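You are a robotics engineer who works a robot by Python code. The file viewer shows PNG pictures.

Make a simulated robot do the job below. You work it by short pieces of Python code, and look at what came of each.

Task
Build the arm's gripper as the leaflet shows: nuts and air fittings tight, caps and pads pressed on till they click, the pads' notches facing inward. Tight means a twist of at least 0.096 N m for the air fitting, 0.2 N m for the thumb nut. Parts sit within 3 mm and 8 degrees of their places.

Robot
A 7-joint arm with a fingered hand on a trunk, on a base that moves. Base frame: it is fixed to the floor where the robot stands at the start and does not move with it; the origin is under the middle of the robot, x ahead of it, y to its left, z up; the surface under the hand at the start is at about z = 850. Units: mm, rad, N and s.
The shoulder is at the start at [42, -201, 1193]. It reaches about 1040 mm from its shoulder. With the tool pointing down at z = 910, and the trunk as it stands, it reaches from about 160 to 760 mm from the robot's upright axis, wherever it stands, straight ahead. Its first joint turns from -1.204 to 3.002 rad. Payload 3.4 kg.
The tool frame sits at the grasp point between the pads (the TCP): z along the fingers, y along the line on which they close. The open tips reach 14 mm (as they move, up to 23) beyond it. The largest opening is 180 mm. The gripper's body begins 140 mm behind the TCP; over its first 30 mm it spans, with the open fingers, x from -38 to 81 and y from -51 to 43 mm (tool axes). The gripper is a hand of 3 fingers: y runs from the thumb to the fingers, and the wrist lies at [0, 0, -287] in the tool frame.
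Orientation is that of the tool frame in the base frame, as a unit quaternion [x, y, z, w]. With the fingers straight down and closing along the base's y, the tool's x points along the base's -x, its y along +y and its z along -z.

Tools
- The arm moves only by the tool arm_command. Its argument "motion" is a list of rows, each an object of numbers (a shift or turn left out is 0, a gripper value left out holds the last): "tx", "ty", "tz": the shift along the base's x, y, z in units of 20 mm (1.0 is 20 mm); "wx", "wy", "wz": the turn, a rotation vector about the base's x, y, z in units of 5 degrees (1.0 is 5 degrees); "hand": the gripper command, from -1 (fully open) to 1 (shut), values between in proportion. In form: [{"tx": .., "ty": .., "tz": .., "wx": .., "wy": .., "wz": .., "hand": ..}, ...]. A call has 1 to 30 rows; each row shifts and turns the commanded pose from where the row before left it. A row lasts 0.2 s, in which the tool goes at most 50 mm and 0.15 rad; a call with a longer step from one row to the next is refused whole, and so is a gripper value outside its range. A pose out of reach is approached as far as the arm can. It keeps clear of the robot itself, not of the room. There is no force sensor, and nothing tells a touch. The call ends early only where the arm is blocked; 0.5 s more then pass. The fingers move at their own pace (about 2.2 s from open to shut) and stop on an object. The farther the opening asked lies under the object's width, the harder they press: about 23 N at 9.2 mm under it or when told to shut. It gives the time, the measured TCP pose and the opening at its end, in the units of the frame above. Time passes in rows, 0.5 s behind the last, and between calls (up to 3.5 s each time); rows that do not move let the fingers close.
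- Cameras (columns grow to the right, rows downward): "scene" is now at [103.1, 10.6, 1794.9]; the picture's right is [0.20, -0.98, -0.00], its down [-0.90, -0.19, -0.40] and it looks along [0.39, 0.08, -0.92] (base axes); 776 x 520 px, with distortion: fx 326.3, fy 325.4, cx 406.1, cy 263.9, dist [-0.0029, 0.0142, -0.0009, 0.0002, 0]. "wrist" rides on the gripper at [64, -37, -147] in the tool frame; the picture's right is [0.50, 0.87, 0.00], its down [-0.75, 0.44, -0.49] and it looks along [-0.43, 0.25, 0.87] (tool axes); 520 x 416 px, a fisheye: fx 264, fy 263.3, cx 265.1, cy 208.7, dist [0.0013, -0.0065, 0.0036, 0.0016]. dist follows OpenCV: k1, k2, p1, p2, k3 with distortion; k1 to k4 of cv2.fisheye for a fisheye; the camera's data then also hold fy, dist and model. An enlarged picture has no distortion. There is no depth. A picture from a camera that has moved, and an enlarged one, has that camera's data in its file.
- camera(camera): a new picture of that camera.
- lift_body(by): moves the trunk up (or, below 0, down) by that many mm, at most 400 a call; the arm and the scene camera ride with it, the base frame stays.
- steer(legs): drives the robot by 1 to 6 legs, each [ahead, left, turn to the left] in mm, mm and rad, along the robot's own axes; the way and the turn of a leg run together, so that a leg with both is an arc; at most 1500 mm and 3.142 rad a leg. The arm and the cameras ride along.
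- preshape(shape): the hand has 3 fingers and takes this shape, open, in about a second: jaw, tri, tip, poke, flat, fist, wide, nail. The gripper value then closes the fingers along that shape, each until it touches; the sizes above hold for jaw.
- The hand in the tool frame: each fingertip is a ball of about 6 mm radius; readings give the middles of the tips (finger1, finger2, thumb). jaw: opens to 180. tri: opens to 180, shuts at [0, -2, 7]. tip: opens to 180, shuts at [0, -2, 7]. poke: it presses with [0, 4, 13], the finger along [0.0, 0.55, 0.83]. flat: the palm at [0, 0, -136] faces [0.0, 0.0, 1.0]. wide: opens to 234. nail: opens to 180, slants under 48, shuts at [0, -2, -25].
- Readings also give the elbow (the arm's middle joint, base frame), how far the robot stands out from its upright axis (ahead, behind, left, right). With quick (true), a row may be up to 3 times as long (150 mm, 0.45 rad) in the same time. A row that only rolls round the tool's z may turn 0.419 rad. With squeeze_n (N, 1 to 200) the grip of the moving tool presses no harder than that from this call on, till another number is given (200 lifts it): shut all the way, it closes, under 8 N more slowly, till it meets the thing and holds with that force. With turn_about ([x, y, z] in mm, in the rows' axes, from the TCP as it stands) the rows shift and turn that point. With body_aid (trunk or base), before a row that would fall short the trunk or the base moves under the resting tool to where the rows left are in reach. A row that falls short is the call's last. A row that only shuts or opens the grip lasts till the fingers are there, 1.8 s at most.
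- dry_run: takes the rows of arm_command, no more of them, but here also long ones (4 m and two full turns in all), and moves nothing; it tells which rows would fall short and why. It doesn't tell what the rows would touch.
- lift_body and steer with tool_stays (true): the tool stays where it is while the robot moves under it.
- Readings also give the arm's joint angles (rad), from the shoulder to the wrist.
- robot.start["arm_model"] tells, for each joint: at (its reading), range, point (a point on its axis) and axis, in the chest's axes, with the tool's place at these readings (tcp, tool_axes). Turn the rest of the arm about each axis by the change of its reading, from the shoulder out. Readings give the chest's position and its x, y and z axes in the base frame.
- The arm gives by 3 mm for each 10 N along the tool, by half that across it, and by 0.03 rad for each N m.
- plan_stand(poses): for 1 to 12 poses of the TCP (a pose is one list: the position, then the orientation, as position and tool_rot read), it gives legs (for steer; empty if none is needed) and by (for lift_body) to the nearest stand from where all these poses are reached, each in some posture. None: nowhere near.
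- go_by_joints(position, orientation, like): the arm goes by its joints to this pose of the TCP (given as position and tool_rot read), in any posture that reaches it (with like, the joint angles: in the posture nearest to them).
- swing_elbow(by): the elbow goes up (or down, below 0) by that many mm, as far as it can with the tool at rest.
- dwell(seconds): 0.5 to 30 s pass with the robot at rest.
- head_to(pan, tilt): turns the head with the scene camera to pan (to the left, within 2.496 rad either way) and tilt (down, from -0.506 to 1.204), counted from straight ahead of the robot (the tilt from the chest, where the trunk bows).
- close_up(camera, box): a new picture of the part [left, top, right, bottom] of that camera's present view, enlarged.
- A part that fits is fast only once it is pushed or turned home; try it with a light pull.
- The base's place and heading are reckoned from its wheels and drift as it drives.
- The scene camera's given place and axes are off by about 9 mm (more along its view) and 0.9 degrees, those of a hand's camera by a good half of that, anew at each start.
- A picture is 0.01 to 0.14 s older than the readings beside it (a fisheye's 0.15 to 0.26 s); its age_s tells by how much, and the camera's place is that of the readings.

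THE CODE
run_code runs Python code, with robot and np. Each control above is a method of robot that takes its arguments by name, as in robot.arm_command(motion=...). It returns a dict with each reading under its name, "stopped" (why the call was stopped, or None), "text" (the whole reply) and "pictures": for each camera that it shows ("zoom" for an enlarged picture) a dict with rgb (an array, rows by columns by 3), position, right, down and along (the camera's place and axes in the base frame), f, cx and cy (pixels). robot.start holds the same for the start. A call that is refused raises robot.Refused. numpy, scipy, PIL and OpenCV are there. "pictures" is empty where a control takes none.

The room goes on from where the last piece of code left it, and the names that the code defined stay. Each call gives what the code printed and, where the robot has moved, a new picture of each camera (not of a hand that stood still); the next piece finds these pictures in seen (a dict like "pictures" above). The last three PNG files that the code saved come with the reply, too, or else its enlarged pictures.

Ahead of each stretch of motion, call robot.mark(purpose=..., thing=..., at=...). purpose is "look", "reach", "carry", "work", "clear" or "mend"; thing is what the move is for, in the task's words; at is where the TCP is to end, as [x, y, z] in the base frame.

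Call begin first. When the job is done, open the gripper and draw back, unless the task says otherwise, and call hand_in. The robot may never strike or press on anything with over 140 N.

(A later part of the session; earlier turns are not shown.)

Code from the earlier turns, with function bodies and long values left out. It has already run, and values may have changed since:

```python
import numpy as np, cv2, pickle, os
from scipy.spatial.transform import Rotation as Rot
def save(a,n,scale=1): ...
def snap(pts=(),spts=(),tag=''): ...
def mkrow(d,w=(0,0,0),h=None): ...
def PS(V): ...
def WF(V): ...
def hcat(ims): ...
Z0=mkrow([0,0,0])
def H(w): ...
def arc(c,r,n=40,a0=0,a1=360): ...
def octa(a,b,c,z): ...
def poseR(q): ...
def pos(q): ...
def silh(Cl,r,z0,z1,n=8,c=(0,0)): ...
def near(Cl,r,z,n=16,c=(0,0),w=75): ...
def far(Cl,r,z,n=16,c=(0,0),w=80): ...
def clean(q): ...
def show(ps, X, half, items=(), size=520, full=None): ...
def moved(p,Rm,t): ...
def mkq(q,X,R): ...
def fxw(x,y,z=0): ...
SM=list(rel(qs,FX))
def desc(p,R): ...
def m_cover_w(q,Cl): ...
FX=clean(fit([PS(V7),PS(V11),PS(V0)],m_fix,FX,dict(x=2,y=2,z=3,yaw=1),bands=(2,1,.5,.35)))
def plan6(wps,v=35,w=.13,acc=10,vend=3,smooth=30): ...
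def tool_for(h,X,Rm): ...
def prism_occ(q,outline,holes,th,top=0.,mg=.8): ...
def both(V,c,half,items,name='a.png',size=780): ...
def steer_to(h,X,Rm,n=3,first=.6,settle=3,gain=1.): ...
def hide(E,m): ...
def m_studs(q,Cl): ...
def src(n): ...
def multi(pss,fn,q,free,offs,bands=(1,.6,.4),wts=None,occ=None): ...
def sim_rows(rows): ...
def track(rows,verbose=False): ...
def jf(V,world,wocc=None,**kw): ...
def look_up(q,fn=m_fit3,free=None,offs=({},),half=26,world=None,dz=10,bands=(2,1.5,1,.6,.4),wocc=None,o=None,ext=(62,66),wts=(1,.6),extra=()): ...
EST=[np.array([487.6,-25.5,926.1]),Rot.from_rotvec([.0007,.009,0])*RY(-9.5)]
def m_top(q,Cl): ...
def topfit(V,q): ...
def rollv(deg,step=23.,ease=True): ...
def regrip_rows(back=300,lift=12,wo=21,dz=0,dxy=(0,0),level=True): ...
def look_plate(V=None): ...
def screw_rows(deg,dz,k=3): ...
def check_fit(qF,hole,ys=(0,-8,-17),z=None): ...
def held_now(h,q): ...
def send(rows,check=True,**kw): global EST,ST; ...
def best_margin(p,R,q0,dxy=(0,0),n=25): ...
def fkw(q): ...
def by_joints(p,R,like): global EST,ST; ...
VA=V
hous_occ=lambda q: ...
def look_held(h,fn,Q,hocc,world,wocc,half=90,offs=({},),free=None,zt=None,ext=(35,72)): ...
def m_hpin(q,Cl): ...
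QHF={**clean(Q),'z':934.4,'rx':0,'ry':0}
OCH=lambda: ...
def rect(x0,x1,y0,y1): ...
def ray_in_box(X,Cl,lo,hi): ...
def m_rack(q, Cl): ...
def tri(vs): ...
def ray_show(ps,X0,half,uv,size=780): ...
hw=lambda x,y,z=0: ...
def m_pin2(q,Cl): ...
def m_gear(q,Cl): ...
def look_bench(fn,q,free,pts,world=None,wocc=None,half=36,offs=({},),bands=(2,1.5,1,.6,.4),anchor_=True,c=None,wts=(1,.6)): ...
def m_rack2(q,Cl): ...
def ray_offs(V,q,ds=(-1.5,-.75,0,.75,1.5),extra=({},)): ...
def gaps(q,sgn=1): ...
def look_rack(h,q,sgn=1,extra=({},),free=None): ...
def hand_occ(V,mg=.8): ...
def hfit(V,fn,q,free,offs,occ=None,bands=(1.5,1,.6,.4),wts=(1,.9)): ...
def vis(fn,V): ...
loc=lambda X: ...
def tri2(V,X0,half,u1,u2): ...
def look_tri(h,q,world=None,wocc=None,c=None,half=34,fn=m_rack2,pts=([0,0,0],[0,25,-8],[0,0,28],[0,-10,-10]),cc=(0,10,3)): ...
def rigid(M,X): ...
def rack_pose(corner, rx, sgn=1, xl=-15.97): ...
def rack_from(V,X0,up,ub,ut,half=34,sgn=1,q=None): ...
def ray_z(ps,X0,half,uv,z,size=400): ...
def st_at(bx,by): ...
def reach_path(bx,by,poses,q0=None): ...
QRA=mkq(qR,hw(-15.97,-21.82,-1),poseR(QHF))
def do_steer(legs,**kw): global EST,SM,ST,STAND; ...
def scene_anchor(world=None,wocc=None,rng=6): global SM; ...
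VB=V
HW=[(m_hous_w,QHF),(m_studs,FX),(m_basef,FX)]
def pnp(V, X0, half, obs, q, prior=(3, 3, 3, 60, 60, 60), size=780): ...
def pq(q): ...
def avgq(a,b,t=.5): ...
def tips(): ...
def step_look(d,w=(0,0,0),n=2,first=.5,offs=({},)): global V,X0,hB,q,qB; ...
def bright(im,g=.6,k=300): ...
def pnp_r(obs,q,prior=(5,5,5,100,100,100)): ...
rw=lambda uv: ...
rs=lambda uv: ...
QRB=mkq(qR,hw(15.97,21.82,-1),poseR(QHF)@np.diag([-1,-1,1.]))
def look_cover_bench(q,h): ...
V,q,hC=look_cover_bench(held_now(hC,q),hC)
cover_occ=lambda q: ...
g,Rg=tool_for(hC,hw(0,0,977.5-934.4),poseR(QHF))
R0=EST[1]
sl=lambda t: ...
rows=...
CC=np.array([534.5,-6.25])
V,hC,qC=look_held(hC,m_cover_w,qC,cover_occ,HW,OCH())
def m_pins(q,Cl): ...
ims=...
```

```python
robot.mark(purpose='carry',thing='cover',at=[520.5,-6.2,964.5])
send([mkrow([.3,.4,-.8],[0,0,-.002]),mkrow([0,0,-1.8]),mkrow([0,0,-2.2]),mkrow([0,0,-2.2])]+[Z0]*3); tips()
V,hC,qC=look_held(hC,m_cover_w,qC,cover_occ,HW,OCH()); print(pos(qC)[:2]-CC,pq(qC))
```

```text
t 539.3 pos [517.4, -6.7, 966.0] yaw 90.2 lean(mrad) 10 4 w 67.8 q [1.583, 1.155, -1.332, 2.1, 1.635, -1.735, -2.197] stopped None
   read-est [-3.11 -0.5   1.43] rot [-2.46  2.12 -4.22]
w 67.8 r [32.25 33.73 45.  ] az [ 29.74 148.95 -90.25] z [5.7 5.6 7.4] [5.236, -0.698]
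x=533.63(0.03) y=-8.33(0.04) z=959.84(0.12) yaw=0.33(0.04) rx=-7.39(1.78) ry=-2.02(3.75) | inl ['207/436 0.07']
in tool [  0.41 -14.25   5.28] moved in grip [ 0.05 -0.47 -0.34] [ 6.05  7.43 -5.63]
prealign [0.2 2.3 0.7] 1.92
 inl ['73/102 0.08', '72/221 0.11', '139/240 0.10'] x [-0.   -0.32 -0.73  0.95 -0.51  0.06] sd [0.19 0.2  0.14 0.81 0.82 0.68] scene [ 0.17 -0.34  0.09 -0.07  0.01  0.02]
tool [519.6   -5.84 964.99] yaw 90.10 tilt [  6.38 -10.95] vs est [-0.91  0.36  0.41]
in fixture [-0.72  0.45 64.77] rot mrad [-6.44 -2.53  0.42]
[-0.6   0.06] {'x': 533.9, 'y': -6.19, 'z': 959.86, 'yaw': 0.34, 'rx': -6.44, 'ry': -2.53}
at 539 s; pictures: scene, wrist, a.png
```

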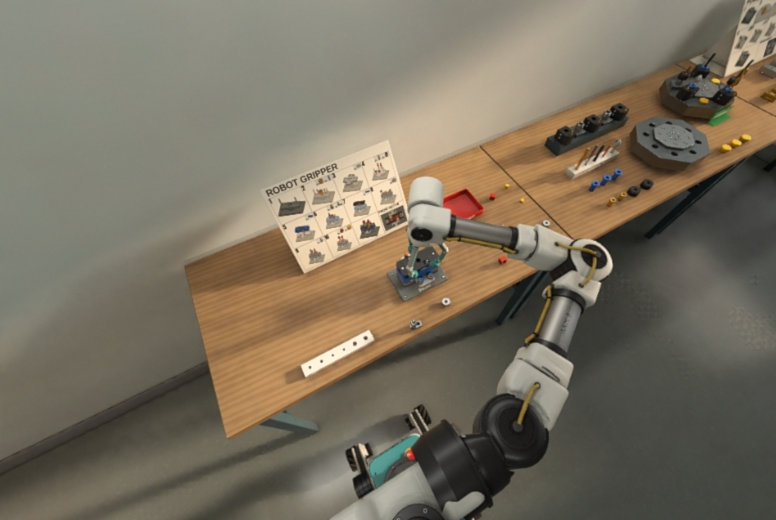

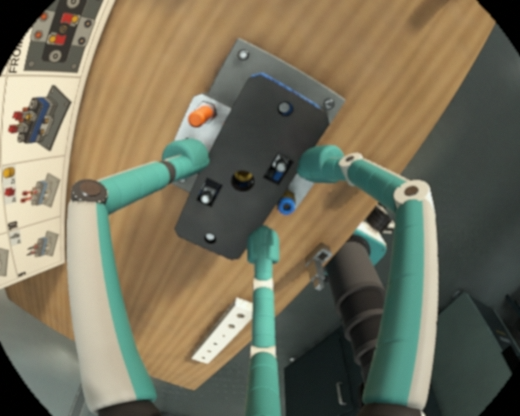

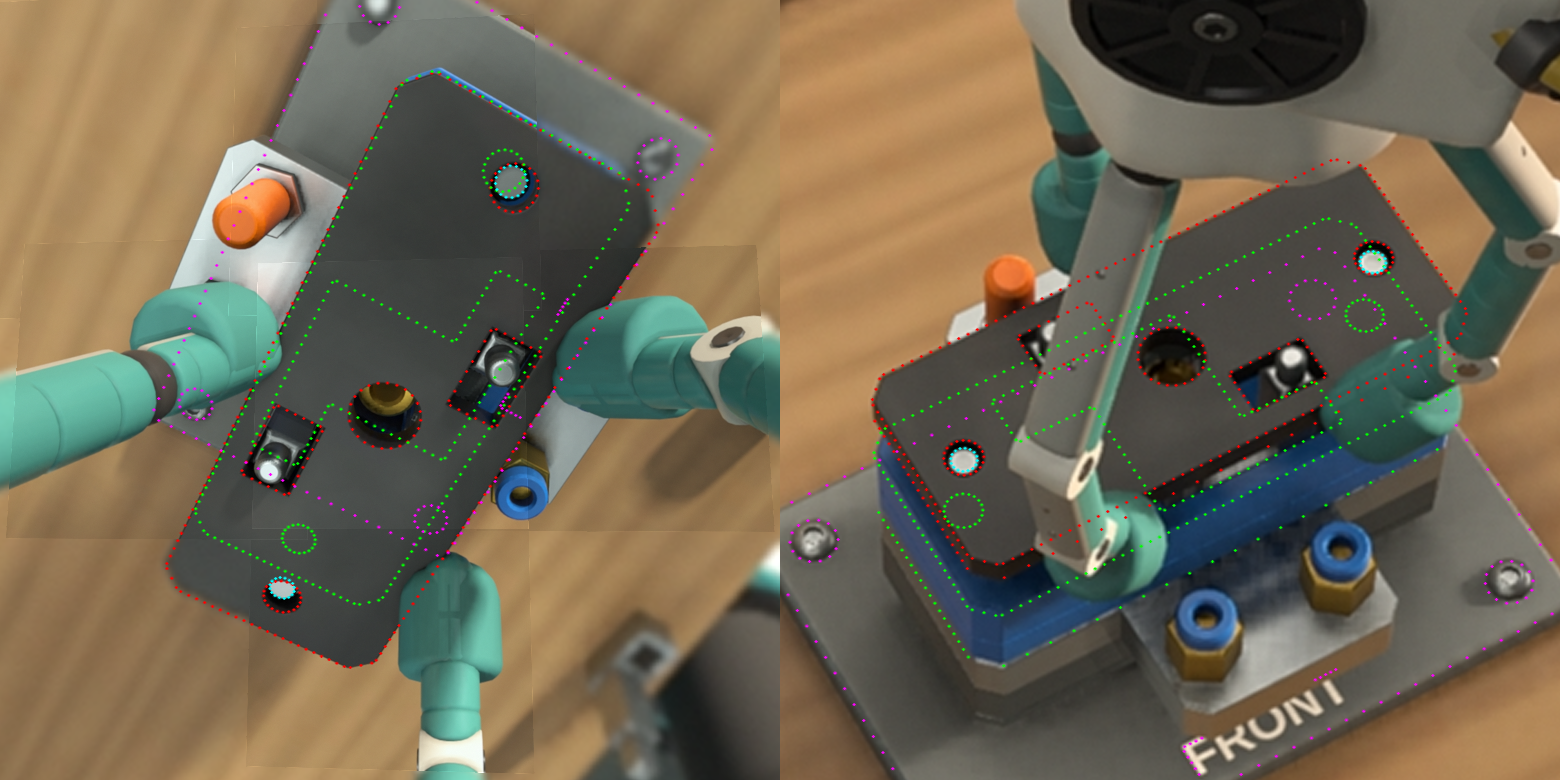

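```python
robot.mark(purpose='carry',thing='cover',at=[520.4,-5.8,946.5])
send([mkrow([.5,0,-1.5]),mkrow([.3,0,-3]),mkrow([0,0,-2.5]),mkrow([0,0,-2]),mkrow([0,0,-2])]+[Z0]*3); tips()
V,hC,qC=look_held(hC,m_cover_w,qC,cover_occ,HW,OCH()); print(pos(qC)[:2]-CC,pq(qC))
```

```text
t 541.3 pos [517.5, -6.8, 953.2] yaw 90.1 lean(mrad) 11 8 w 64.5 q [1.562, 1.157, -1.34, 2.103, 1.616, -1.716, -2.199] stopped None
   read-est [-2.9  -0.96 -0.79] rot [ 2.12 -0.35 -0.32]
w 64.5 r [29.19 30.33 45.  ] az [ 38.32 141.69 -90.25] z [6.4 5.5 7.4] [5.236, -0.698]
x=531.53(0.03) y=-7.55(0.05) z=949.14(0.12) yaw=0.43(0.03) rx=-2.10(1.61) ry=1.81(3.34) | inl ['187/436 0.07']
in tool [  0.96 -13.62   5.22] moved in grip [ 0.54  0.62 -0.06] [-1.79 -3.7  -0.68]
prealign [2.3  1.25 0.7 ] 2.46
 inl ['89/118 0.07', '69/193 0.11', '90/201 0.09'] x [ 0.07 -0.04 -1.16 -0.32  0.55 -1.45] sd [0.17 0.21 0.1  0.86 0.75 0.66] scene [ 0.09 -0.08  0.04  0.03 -0.02 -0.  ]
tool [520.25  -5.45 953.78] yaw 90.07 tilt [ 6.7  -7.85] vs est [-0.15  0.38 -0.2 ]
in fixture [-0.71  0.28 53.57] rot mrad [-2.42  2.36  0.68]
[-0.58 -0.11] {'x': 533.92, 'y': -6.36, 'z': 948.67, 'yaw': 0.35, 'rx': -2.42, 'ry': 2.36}
at 541 s; pictures: scene, wrist, a.png
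```

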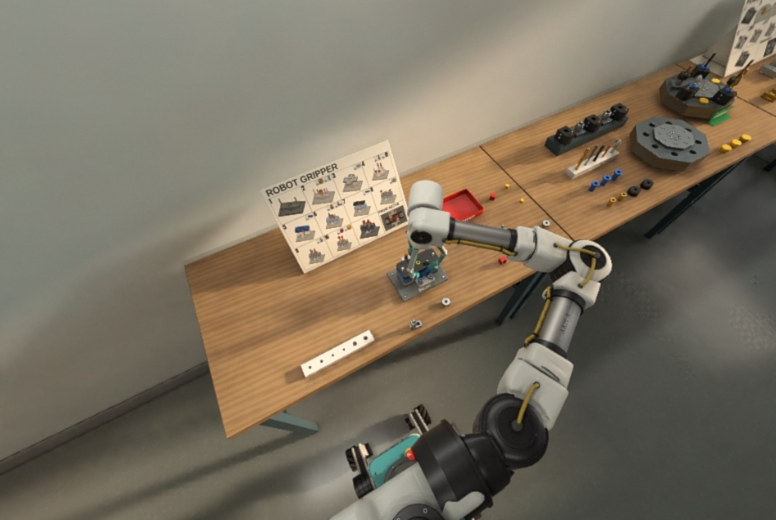

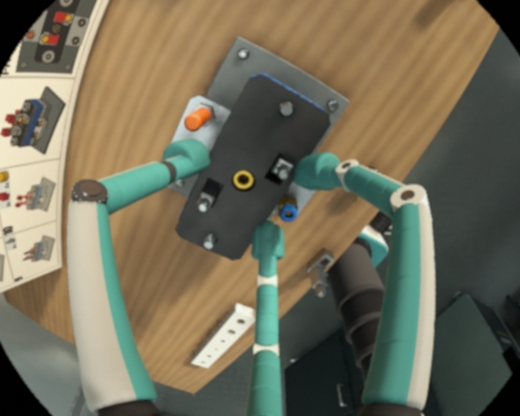

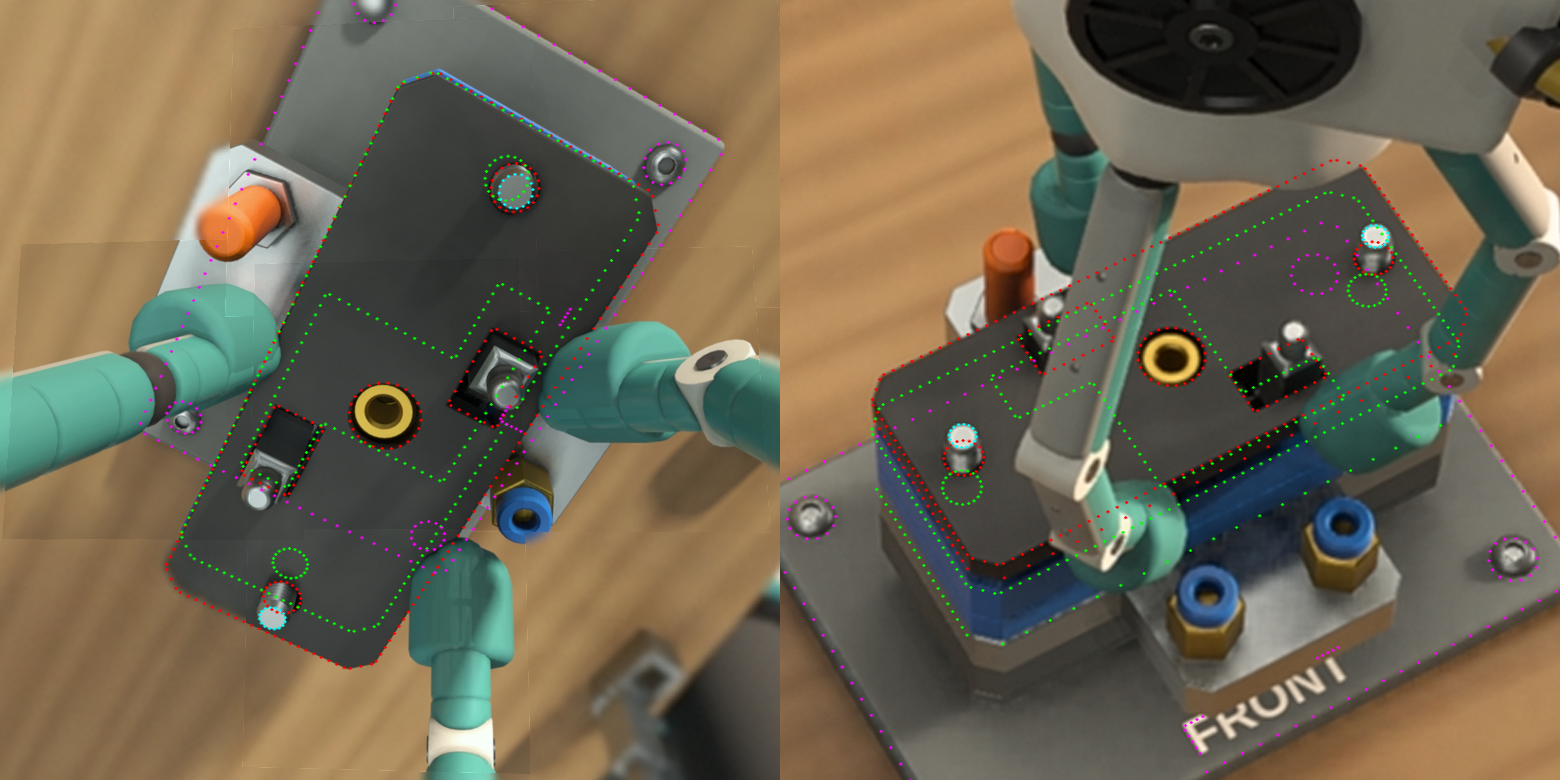

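```python
robot.mark(purpose='carry',thing='cover',at=[520.5,-5.5,946.2])
send([mkrow([.2,0,-1.5]),mkrow([0,0,-2.7]),mkrow([0,0,-2.2]),mkrow([0,0,-1.2]),Z0])
robot.mark(purpose='clear',thing='cover',at=[520.5,-5.5,946.2])
send([H(88),Z0]); tips()
V,hC,qC=look_held(hC,m_cover_w,qC,cover_occ,HW,OCH()); print(pos(qC)[:2]-CC,pq(qC))
```

```text
t 542.5 pos [519.8, -4.7, 948.1] yaw 90.1 lean(mrad) 11 8 w 65.1 q [1.55, 1.155, -1.346, 2.101, 1.602, -1.703, -2.199] stopped None
   read-est [-0.65  0.75  1.92] rot [ 1.79 -3.45  0.16]
t 544.1 pos [518.1, -5.9, 945.2] yaw 90.1 lean(mrad) 11 8 w 88.5 q [1.548, 1.157, -1.346, 2.101, 1.6, -1.702, -2.201] stopped None
   read-est [-2.35 -0.45 -0.98] rot [ 1.79 -3.45  0.16]
w 88.5 r [51.48 49.9  51.5 ] az [ 30.85 150.2  -89.89] z [7.6 7.4 6.8] [5.236, -0.698]
x=532.27(0.03) y=-7.86(0.05) z=942.27(0.12) yaw=0.27(0.04) rx=8.46(1.99) ry=-0.49(3.68) | inl ['185/436 0.08']
in tool [  1.16 -14.03   2.96] moved in grip [ 0.2  -0.4  -2.26] [  2.67 -11.15   2.91]
prealign [1.95 1.25 2.1 ] 1.98
 inl ['83/117 0.07', '67/208 0.11', '99/242 0.09'] x [ 0.38  0.   -1.48 -1.35  0.2  -1.95] sd [0.16 0.2  0.11 0.82 0.72 0.61] scene [ 0.04 -0.24  0.    0.03  0.04 -0.02]
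tool [520.65  -5.64 945.65] yaw 90.04 tilt [ 5.04 -7.88] vs est [ 0.2  -0.19 -0.53]
in fixture [ 0.07 -0.14 47.71] rot mrad [ 7.1  -0.3  -2.65]
[ 0.2  -0.53] {'x': 534.7, 'y': -6.78, 'z': 942.8, 'yaw': 0.16, 'rx': 7.1, 'ry': -0.31}
at 544 s; pictures: scene, wrist, a.png
```

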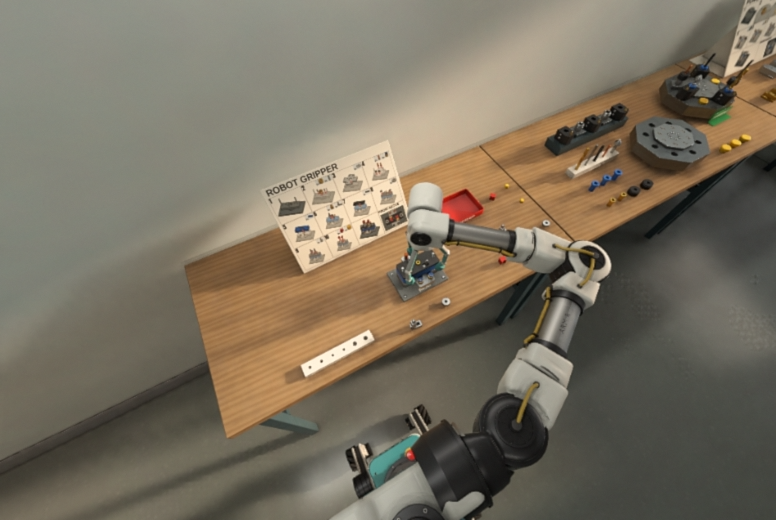

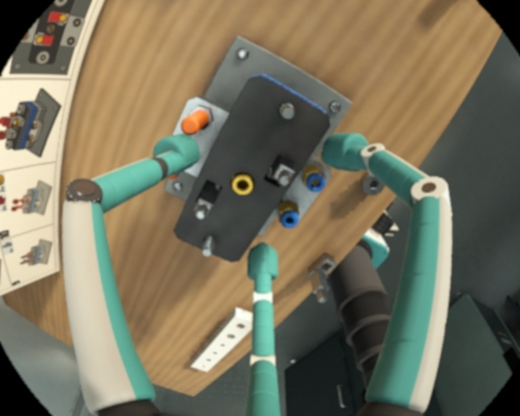

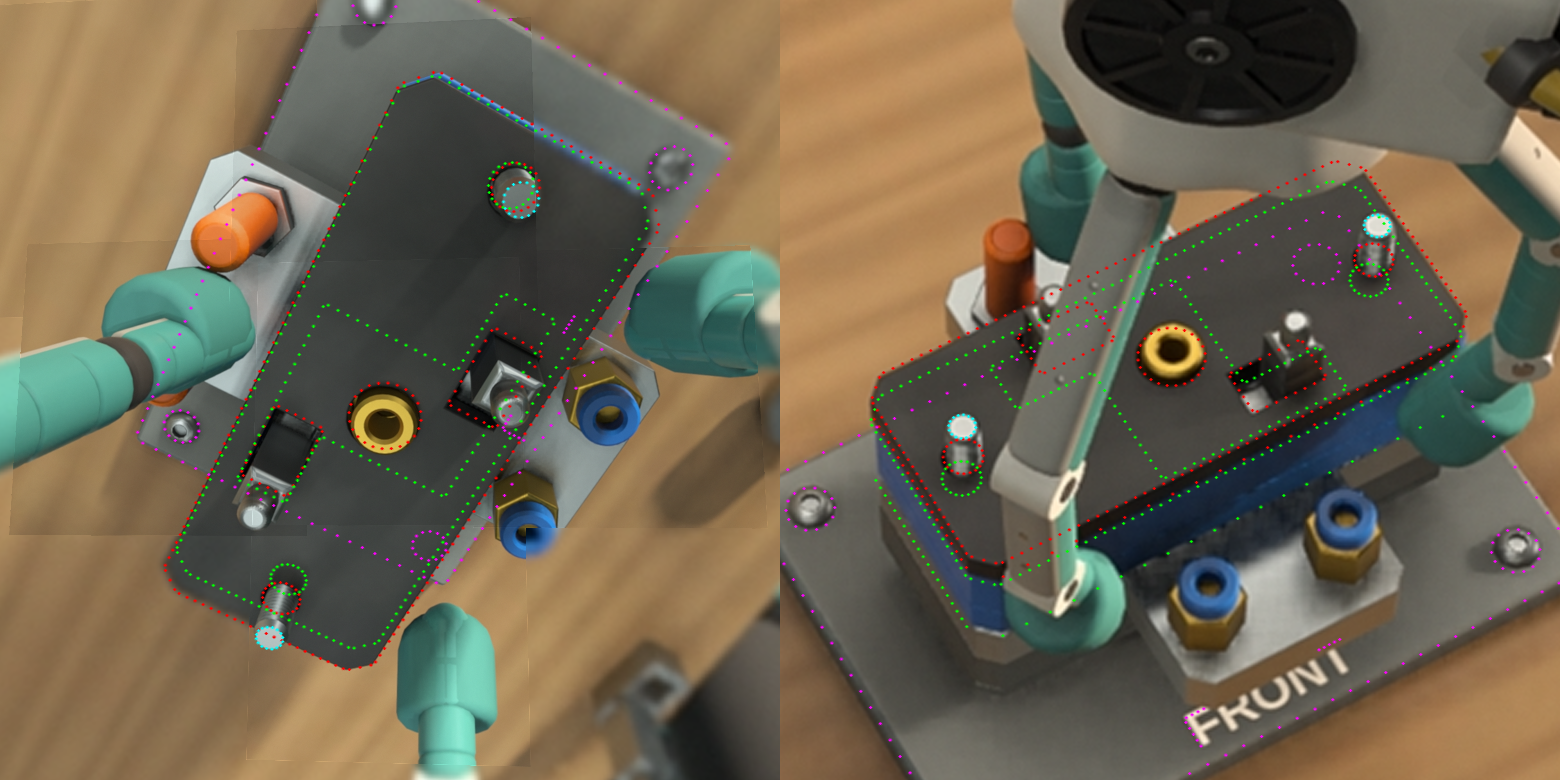

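```python
def m_cover_in(q,Cl):
    E=m_cover_w(q,Cl); return hide(E,(E[:,1]<-58))
q0=mkq(qC,np.array([534.5,-6.3,941.3]),poseR(QHF))
q=multi([PS(V),V['SS']],m_cover_in,q0,dict(x=1,y=1,z=1.5,yaw=1,rx=15,ry=15),[dict(z=a) for a in (-1,0,1)],bands=(.8,.5,.35),wts=[1,1])
QCF=clean(q); print(pq(QCF))
X=hw(-20,55,0)
save(hcat([bright(show(V['SS'],X,25,[],700)),bright(show(V['SS'],hw(-28,-30,0),35,[],700))]),'b.png')
both(V,pos(QCF),75,[(m_cover_w,QCF)])
```

```text
x=534.73(0.02) y=-6.24(0.04) z=942.65(0.05) yaw=0.18(0.03) rx=-0.39(1.11) ry=2.81(1.90) | inl ['172/436 0.06', '133/436 0.10']
{'x': 534.73, 'y': -6.24, 'z': 942.65, 'yaw': 0.18, 'rx': -0.39, 'ry': 2.81}
at 544 s; pictures: b.png, a.png
```

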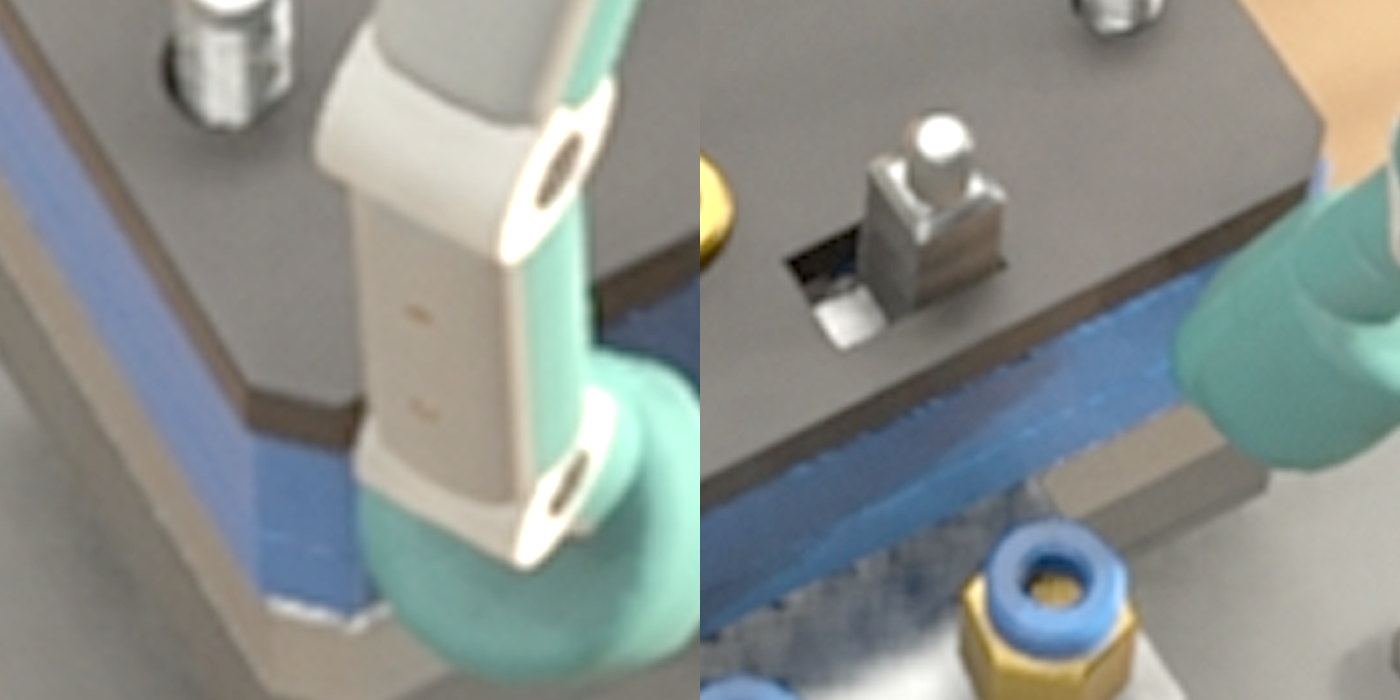

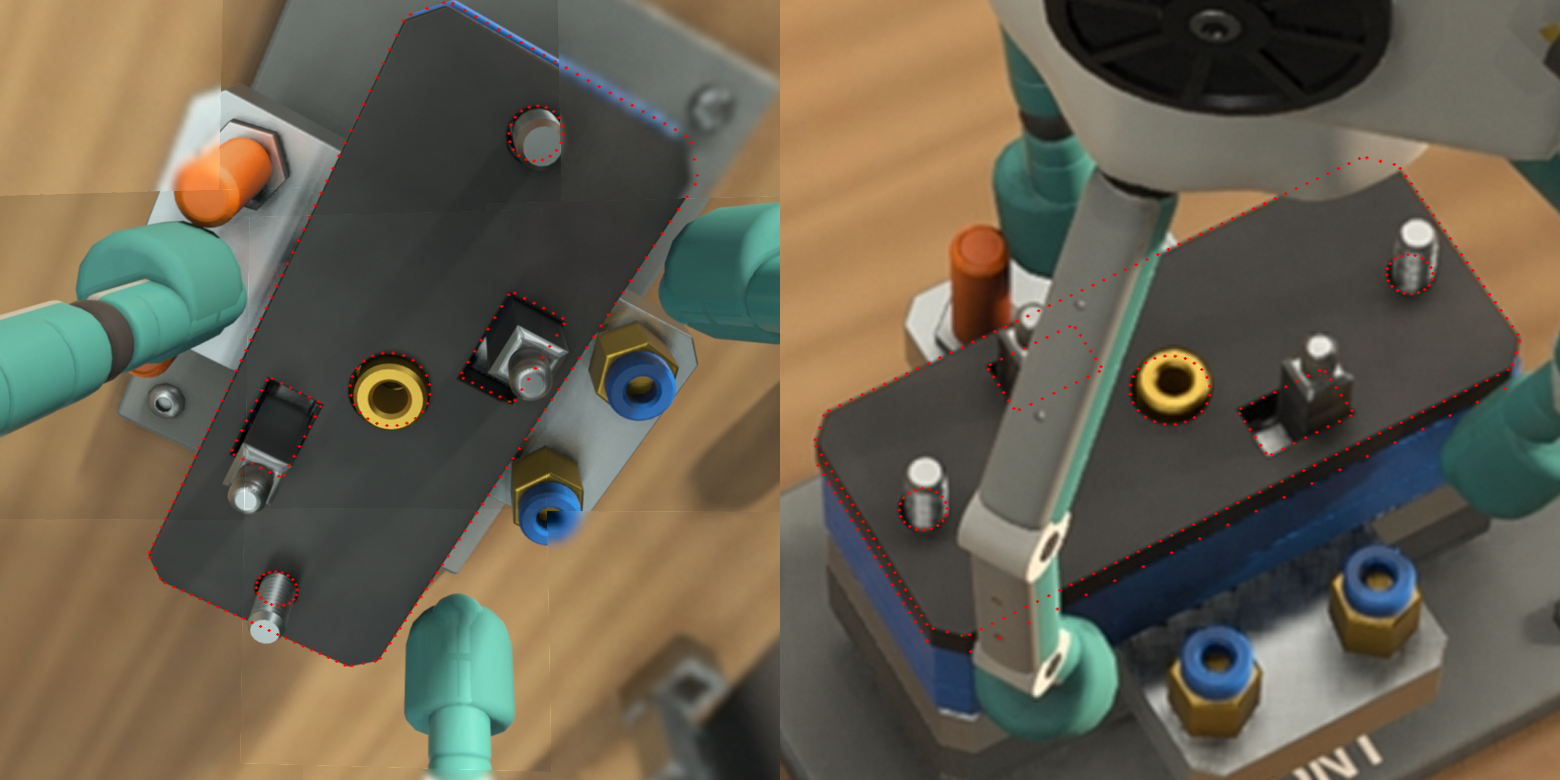

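```python
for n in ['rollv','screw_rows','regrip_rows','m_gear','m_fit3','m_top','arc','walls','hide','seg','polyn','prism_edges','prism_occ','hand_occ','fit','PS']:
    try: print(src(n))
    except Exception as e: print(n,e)
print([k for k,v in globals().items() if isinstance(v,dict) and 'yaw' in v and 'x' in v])
Vn=snap(pts=[(413,-40,858)],spts=[(413,-40,858),(500,-528,858)])
ims=[show(PS(VA),(413,-40,858),24,[],500),show([moved(Vn['sz'][0],*SM)],(413,-40,858),24,[],500),show(PS(VB),(500,-528,858),24,[],500)]
save(hcat(ims),'a.png')
```

```text
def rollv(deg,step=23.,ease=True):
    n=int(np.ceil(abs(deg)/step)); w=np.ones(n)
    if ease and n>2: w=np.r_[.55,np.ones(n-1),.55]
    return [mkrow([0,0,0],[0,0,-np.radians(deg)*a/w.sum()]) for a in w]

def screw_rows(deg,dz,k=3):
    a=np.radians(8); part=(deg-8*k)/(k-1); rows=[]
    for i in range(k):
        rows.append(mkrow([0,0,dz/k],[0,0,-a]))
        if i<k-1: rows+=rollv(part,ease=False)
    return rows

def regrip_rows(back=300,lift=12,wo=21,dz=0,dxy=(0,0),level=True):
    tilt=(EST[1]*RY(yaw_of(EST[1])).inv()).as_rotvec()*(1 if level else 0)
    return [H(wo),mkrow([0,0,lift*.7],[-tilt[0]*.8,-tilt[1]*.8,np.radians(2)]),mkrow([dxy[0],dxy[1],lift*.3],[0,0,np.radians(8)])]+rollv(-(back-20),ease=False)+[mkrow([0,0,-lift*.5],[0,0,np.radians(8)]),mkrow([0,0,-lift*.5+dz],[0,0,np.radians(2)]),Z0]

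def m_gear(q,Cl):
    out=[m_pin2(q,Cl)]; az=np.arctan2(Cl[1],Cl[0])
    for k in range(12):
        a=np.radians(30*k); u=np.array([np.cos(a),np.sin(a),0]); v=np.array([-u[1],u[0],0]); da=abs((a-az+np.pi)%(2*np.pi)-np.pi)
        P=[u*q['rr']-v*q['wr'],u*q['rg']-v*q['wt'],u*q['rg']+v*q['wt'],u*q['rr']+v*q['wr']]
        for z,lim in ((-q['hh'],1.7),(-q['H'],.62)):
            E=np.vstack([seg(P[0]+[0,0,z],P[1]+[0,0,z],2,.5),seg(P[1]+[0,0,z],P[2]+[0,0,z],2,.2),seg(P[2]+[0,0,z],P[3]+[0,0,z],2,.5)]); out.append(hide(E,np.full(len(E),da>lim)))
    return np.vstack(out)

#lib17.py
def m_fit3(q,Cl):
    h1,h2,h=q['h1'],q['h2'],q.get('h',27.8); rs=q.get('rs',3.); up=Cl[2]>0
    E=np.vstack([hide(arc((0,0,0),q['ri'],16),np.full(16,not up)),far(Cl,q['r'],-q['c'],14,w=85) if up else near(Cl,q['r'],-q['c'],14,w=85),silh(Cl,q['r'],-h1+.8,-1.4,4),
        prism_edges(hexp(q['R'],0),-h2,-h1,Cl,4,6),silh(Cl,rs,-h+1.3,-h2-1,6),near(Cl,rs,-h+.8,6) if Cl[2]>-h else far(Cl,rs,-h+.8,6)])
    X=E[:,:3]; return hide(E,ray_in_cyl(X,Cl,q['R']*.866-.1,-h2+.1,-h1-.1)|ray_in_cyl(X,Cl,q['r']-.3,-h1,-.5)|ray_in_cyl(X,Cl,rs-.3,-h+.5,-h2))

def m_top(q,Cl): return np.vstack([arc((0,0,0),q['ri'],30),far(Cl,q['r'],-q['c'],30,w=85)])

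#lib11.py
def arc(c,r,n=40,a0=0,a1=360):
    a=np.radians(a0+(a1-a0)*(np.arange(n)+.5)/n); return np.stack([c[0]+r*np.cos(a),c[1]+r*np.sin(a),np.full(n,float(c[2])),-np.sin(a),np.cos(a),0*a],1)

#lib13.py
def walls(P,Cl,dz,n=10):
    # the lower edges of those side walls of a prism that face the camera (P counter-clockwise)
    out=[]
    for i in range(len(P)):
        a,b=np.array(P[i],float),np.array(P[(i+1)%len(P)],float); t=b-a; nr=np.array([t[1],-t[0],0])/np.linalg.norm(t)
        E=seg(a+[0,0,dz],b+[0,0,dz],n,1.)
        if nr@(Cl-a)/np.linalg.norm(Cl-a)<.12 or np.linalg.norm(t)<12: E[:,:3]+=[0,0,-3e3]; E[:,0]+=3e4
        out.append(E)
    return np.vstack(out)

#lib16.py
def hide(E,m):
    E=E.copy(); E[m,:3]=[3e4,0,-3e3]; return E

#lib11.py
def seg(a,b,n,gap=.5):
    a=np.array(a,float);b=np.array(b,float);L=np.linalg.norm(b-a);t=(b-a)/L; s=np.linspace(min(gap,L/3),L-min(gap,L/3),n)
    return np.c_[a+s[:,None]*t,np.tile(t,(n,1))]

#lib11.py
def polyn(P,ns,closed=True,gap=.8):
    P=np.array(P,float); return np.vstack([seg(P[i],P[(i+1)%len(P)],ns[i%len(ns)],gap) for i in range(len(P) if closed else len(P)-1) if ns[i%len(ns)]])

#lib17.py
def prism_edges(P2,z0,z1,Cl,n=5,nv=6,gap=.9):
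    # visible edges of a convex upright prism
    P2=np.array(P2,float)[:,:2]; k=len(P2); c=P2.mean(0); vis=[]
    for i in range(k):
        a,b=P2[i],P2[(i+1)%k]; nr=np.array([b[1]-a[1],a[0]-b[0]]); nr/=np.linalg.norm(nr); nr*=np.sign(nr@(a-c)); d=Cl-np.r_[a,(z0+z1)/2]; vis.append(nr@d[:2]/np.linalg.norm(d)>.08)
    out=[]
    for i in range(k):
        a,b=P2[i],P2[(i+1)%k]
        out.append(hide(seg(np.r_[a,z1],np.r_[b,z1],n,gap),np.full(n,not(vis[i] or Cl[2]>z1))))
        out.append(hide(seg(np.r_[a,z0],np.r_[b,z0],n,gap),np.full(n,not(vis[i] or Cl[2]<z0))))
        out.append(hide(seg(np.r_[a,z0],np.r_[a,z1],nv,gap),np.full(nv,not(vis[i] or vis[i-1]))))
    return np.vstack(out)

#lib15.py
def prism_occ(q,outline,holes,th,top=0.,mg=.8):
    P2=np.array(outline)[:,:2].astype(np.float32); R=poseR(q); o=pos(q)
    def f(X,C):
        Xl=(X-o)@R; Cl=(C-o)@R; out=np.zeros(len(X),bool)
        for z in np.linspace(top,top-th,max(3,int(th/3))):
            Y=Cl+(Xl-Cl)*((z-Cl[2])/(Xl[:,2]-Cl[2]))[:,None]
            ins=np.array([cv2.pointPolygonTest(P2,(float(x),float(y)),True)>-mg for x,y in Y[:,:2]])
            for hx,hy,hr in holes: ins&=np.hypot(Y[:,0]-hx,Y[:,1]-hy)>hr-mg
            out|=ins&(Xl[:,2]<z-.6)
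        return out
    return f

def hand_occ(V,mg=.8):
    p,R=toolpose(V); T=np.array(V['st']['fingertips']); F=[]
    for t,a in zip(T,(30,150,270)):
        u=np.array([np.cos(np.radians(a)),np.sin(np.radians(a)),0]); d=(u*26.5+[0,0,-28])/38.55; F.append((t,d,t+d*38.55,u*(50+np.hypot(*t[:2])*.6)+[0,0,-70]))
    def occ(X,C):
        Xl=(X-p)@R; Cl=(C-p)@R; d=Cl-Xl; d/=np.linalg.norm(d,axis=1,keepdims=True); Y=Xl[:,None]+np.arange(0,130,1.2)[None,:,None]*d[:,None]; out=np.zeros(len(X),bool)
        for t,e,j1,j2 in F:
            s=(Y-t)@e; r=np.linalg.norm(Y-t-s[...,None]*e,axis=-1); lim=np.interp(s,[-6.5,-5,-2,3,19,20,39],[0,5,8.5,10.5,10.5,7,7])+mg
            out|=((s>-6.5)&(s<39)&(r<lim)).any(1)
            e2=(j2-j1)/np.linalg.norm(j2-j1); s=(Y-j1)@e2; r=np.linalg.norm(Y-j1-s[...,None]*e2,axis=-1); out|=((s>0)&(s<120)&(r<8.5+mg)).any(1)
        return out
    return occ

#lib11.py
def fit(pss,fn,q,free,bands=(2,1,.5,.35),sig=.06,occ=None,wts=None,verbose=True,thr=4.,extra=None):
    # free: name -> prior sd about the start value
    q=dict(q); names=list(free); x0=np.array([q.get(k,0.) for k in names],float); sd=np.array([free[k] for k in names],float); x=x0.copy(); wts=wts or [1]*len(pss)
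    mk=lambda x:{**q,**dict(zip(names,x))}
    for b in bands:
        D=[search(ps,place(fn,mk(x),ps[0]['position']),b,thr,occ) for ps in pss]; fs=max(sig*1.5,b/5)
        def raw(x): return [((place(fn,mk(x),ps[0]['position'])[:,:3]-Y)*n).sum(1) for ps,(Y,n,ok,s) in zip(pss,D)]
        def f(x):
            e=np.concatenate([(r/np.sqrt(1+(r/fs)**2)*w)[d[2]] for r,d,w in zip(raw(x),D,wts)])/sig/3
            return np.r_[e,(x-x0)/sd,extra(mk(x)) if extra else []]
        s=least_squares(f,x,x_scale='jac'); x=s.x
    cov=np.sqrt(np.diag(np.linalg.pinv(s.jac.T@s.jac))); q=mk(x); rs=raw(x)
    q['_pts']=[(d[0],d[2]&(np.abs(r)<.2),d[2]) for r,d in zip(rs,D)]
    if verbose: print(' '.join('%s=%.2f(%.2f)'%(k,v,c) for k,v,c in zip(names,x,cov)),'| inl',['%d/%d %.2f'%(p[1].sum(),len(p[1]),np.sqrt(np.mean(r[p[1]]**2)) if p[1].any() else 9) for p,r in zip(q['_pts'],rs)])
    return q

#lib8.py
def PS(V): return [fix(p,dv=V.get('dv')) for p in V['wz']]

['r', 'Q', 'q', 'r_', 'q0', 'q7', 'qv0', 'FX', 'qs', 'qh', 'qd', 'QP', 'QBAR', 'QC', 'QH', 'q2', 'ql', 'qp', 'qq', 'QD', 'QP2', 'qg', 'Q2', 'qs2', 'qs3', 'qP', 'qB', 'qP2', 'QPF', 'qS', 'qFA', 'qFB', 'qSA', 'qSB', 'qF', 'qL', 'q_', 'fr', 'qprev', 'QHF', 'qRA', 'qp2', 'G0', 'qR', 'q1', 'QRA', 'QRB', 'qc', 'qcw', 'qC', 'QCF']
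at 544 s; pictures: a.png
```

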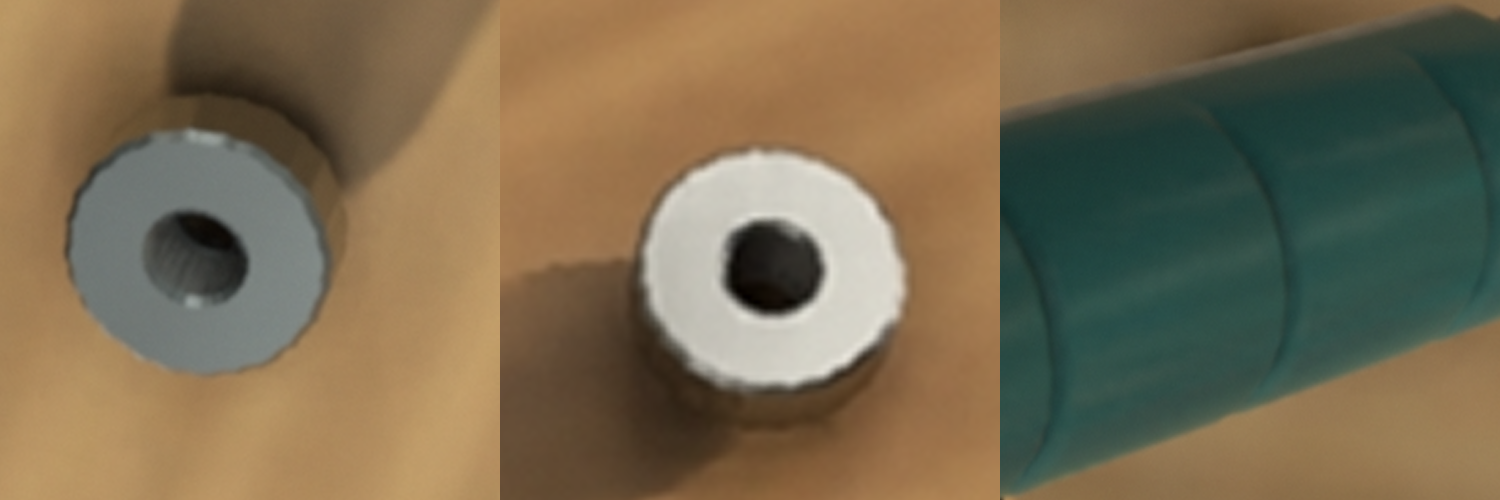

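```python
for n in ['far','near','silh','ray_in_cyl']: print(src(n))
for k in ('qP','qP2','G0','qp2'): print(k,{a:round(float(b),2) for a,b in clean(globals()[k]).items()})
def m_nut(q,Cl):
    return np.vstack([arc((0,0,0),q['ri'],24),far(Cl,q['r'],-q['c'],24,w=85),near(Cl,q['r']-q['c'],0,16,w=70),near(Cl,q['r'],-q['h']+q['c'],16,w=70),silh(Cl,q['r'],-q['h']+1,-1,4)])
qN=dict(x=413,y=-40,z=861,yaw=0,r=12.8,ri=4.7,c=.4,h=10)
Sn=[moved(Vn['sz'][0],*SM)]
qN=multi([PS(VA),Sn],m_nut,qN,dict(x=2,y=2,z=2,r=1,ri=1,h=3),[dict(x=a,y=b,h=c) for a in (-1,1) for b in (-1,1) for c in (-1,1.5)],bands=(2,1.2,.8,.5,.35))
save(hcat([bright(show(ps,pos(qN)-[0,0,4],20,[(m_nut,qN)],700),.8,280) for ps in (PS(VA),Sn)]),'a.png'); qNA=clean(qN)
```

```text
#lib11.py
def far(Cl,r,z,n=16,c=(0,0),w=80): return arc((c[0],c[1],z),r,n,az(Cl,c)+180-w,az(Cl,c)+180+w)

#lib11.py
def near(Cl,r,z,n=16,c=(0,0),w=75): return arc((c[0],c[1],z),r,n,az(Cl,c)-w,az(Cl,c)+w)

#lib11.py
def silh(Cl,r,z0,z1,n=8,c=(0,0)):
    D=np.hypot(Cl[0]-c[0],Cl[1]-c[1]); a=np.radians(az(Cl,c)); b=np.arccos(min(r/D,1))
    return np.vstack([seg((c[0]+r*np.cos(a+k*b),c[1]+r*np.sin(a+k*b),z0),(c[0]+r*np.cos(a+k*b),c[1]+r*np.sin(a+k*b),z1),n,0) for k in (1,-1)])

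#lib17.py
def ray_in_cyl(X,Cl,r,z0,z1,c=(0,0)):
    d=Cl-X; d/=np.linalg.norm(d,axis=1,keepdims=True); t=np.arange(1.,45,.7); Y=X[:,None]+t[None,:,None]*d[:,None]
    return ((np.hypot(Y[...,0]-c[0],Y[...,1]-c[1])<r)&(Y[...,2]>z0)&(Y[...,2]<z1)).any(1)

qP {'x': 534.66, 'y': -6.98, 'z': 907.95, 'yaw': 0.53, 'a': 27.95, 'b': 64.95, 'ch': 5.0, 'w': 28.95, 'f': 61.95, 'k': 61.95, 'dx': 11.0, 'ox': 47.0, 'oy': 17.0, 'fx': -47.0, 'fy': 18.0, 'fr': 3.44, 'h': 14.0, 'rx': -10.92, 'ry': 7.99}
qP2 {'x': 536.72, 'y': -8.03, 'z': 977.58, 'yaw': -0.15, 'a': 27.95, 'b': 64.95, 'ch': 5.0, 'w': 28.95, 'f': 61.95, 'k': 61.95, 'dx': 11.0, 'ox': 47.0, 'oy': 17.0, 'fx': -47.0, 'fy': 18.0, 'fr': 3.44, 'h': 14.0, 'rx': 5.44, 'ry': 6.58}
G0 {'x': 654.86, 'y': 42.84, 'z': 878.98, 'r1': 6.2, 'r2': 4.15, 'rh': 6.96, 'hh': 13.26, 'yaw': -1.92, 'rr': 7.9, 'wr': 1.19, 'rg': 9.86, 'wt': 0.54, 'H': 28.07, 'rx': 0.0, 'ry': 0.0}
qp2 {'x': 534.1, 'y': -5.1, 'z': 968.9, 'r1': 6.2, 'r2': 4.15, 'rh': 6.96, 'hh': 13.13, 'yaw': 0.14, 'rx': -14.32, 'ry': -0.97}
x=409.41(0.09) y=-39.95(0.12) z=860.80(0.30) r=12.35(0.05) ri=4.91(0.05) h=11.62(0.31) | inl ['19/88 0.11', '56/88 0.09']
at 544 s; pictures: a.png
```

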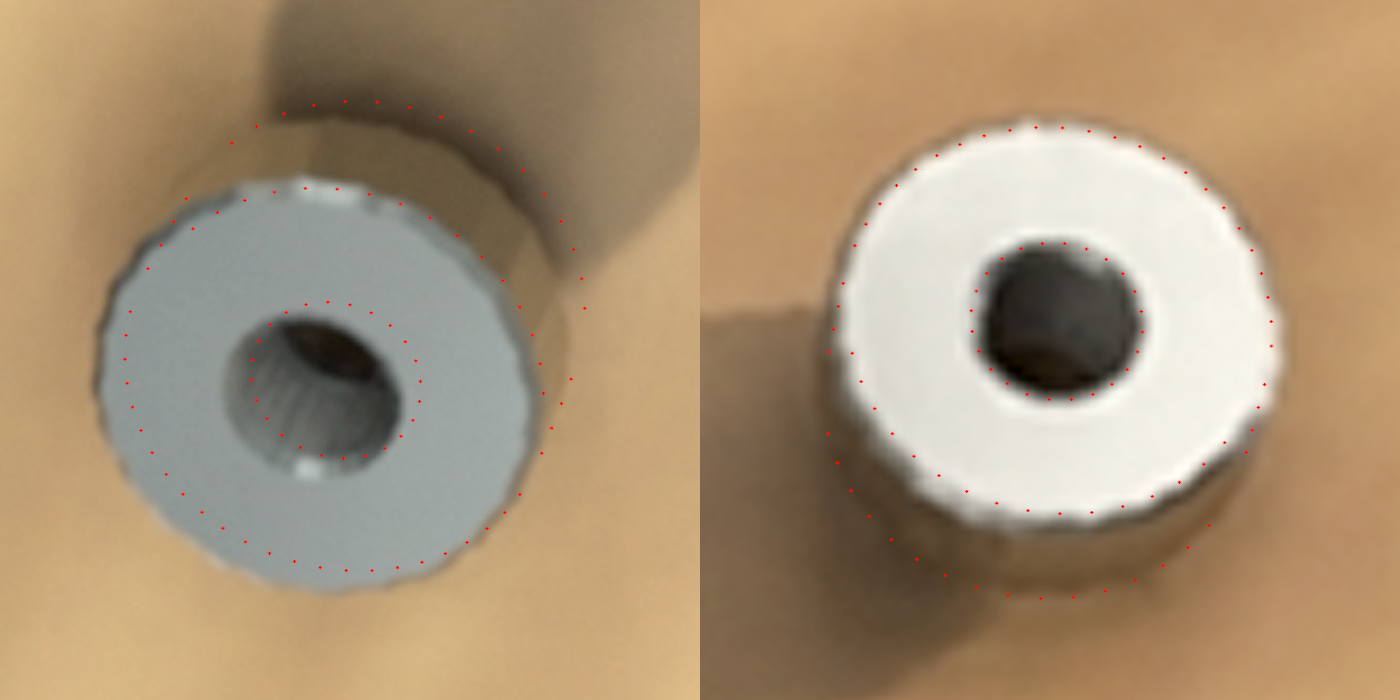

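```python
poses=[((500,-528,930),60),((500,-528,865),60),((535,-60,1000),66),((535,-60,955),66),((411,-40,865),100),((535,47,955),124),((388,85,900),90),((545,-358,900),0),((450,-285,870),0),((700,-435,870),0),((715,-512,865),0),((635,-512,865),0),((535,16,1040),0)]
for b in ((18,-59),(10,-100),(0,-130)):
    print(b); reach_path(*b,poses)
SR,SL=fxw(0,-54,0),fxw(0,54,0); PA,PB=np.array([517.95,-28.05]),np.array([549.85,15.76])
for S,P in ((SR,PA),(SL,PB)): d=P-S[:2]; print(S,np.linalg.norm(d),np.degrees(np.arctan2(d[1],d[0])))
print(FX['hs'],FX['rs'])
```

```text
(18, -59)
   (500, -528, 930) 60 err 0.0 mg 0.35 [ 1.51  1.41 -1.37  1.98  1.58 -1.65 -2.05] elbow [ 149. -637. 1188.]
   (500, -528, 865) 60 err 0.0 mg 0.37 [ 1.42  1.41 -1.44  1.98  1.5  -1.51 -2.05] elbow [ 148. -636. 1177.]
   (535, -60, 1000) 66 err 0.0 mg 0.25 [ 1.68  0.45 -1.37  1.95  1.69 -1.76 -1.21] elbow [ 416. -401. 1216.]
   (535, -60, 955) 66 err 0.0 mg 0.25 [ 1.62  0.46 -1.42  1.97  1.61 -1.71 -1.21] elbow [ 415. -405. 1192.]
   (411, -40, 865) 100 err 0.0 mg 0.20 [ 1.48  0.47 -1.56  2.31  1.43 -1.62 -1.48] elbow [ 409. -408. 1138.]
   (535, 47, 955) 124 err 0.0 mg 0.26 [ 1.63  0.2  -1.44  1.78  1.59 -1.7  -2.15] elbow [ 440. -306. 1196.]
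   (388, 85, 900) 90 err 0.0 mg 0.32 [ 1.55  0.13 -1.52  2.12  1.51 -1.65 -1.16] elbow [ 441. -279. 1161.]
   (545, -358, 900) 0 err 0.0 mg 0.23 [ 1.52  1.1  -1.44  2.05  1.53 -1.62 -0.62] elbow [ 259. -590. 1173.]
   (450, -285, 870) 0 err 0.0 mg 0.12 [ 1.45  1.12 -1.48  2.39  1.45 -1.58 -0.31] elbow [ 250. -594. 1159.]
   (700, -435, 870) 0 err 0.0 mg 0.23 [ 1.52  0.82 -1.47  1.32  1.48 -1.56 -1.07] elbow [ 341. -520. 1162.]
   (715, -512, 865) 0 err 0.0 mg 0.45 [ 1.52  0.8  -1.47  1.08  1.49 -1.55 -1.29] elbow [ 347. -515. 1163.]
   (635, -512, 865) 0 err 0.0 mg 0.46 [ 1.49  1.05 -1.47  1.51  1.5  -1.54 -1.11] elbow [ 273. -580. 1165.]
   (535, 16, 1040) 0 err 0.0 mg 0.24 [ 1.77  0.26 -1.37  1.79  1.75 -1.77 -0.01] elbow [ 432. -330. 1251.]
(10, -100)
   (500, -528, 930) 60 err 0.0 mg 0.35 [ 1.51  1.35 -1.36  2.03  1.58 -1.66 -1.94] elbow [ 162. -672. 1186.]
   (500, -528, 865) 60 err 0.0 mg 0.37 [ 1.41  1.35 -1.43  2.03  1.49 -1.52 -1.95] elbow [ 161. -671. 1172.]
   (535, -60, 1000) 66 err 0.0 mg 0.24 [ 1.68  0.35 -1.38  1.86  1.67 -1.76 -1.2 ] elbow [ 421. -403. 1216.]
   (535, -60, 955) 66 err 0.0 mg 0.25 [ 1.62  0.36 -1.43  1.88  1.6  -1.71 -1.2 ] elbow [ 420. -407. 1192.]
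   (411, -40, 865) 100 err 0.0 mg 0.30 [ 1.49  0.36 -1.57  2.22  1.43 -1.62 -1.46] elbow [ 416. -408. 1139.]
   (535, 47, 955) 124 err 0.0 mg 0.31 [ 1.64  0.09 -1.45  1.65  1.58 -1.69 -2.17] elbow [ 435. -305. 1198.]
   (388, 85, 900) 90 err 0.0 mg 0.32 [ 1.55  0.03 -1.53  1.99  1.51 -1.65 -1.18] elbow [ 433. -280. 1162.]
   (545, -358, 900) 0 err 0.0 mg 0.29 [ 1.52  1.01 -1.44  2.05  1.52 -1.63 -0.54] elbow [ 278. -612. 1169.]
   (450, -285, 870) 0 err 0.0 mg 0.15 [ 1.45  1.01 -1.48  2.37  1.45 -1.6  -0.22] elbow [ 278. -611. 1152.]
   (700, -435, 870) 0 err 0.0 mg 0.24 [ 1.52  0.76 -1.47  1.33  1.48 -1.57 -1.  ] elbow [ 348. -544. 1161.]
   (715, -512, 865) 0 err 0.0 mg 0.44 [ 1.52  0.76 -1.47  1.12  1.48 -1.55 -1.21] elbow [ 348. -544. 1162.]
   (635, -512, 865) 0 err 0.0 mg 0.45 [ 1.49  1.01 -1.46  1.55  1.49 -1.55 -1.03] elbow [ 280. -610. 1162.]
   (535, 16, 1040) 0 err 0.0 mg 0.23 [ 1.77  0.15 -1.37  1.67  1.72 -1.77 -0.02] elbow [ 430. -329. 1250.]
(0, -130)
   (500, -528, 930) 60 err 0.0 mg 0.34 [ 1.51  1.3  -1.36  2.04  1.58 -1.67 -1.88] elbow [ 173. -694. 1183.]
   (500, -528, 865) 60 err 0.0 mg 0.36 [ 1.42  1.3  -1.43  2.04  1.48 -1.53 -1.88] elbow [ 171. -694. 1168.]
   (535, -60, 1000) 66 err 0.0 mg 0.24 [ 1.68  0.26 -1.38  1.77  1.65 -1.76 -1.21] elbow [ 418. -402. 1216.]
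   (535, -60, 955) 66 err 0.0 mg 0.25 [ 1.62  0.27 -1.43  1.79  1.58 -1.71 -1.21] elbow [ 418. -406. 1192.]
   (411, -40, 865) 100 err 0.0 mg 0.31 [ 1.49  0.28 -1.57  2.13  1.43 -1.62 -1.47] elbow [ 413. -408. 1139.]
   (535, 47, 955) 124 err 0.0 mg 0.32 [ 1.64  0.   -1.45  1.54  1.57 -1.69 -2.2 ] elbow [ 423. -302. 1200.]
   (388, 85, 900) 90 err 0.0 mg 0.32 [ 1.55 -0.05 -1.53  1.88  1.5  -1.65 -1.21] elbow [ 420. -281. 1162.]
   (545, -358, 900) 0 err 0.0 mg 0.35 [ 1.51  0.94 -1.44  2.02  1.52 -1.64 -0.49] elbow [ 291. -624. 1166.]
   (450, -285, 870) 0 err 0.0 mg 0.19 [ 1.45  0.92 -1.48  2.33  1.44 -1.61 -0.17] elbow [ 294. -619. 1147.]
   (700, -435, 870) 0 err 0.0 mg 0.28 [ 1.52  0.7  -1.47  1.31  1.47 -1.57 -0.97] elbow [ 352. -556. 1159.]
   (715, -512, 865) 0 err 0.0 mg 0.44 [ 1.52  0.71 -1.47  1.11  1.48 -1.56 -1.17] elbow [ 350. -559. 1160.]
   (635, -512, 865) 0 err 0.0 mg 0.45 [ 1.49  0.95 -1.46  1.55  1.48 -1.56 -0.98] elbow [ 285. -628. 1160.]
   (535, 16, 1040) 0 err 0.0 mg 0.23 [ 1.77  0.06 -1.37  1.56  1.7  -1.78 -0.05] elbow [ 421. -326. 1249.]
[534.92 -60.64 895.09] 36.743252830245915 117.50844132649975
[534.33  47.36 895.09] 35.202933574973656 -63.848396592561144
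62.0 3.0
at 544 s; pictures: none, as the robot has not moved
```

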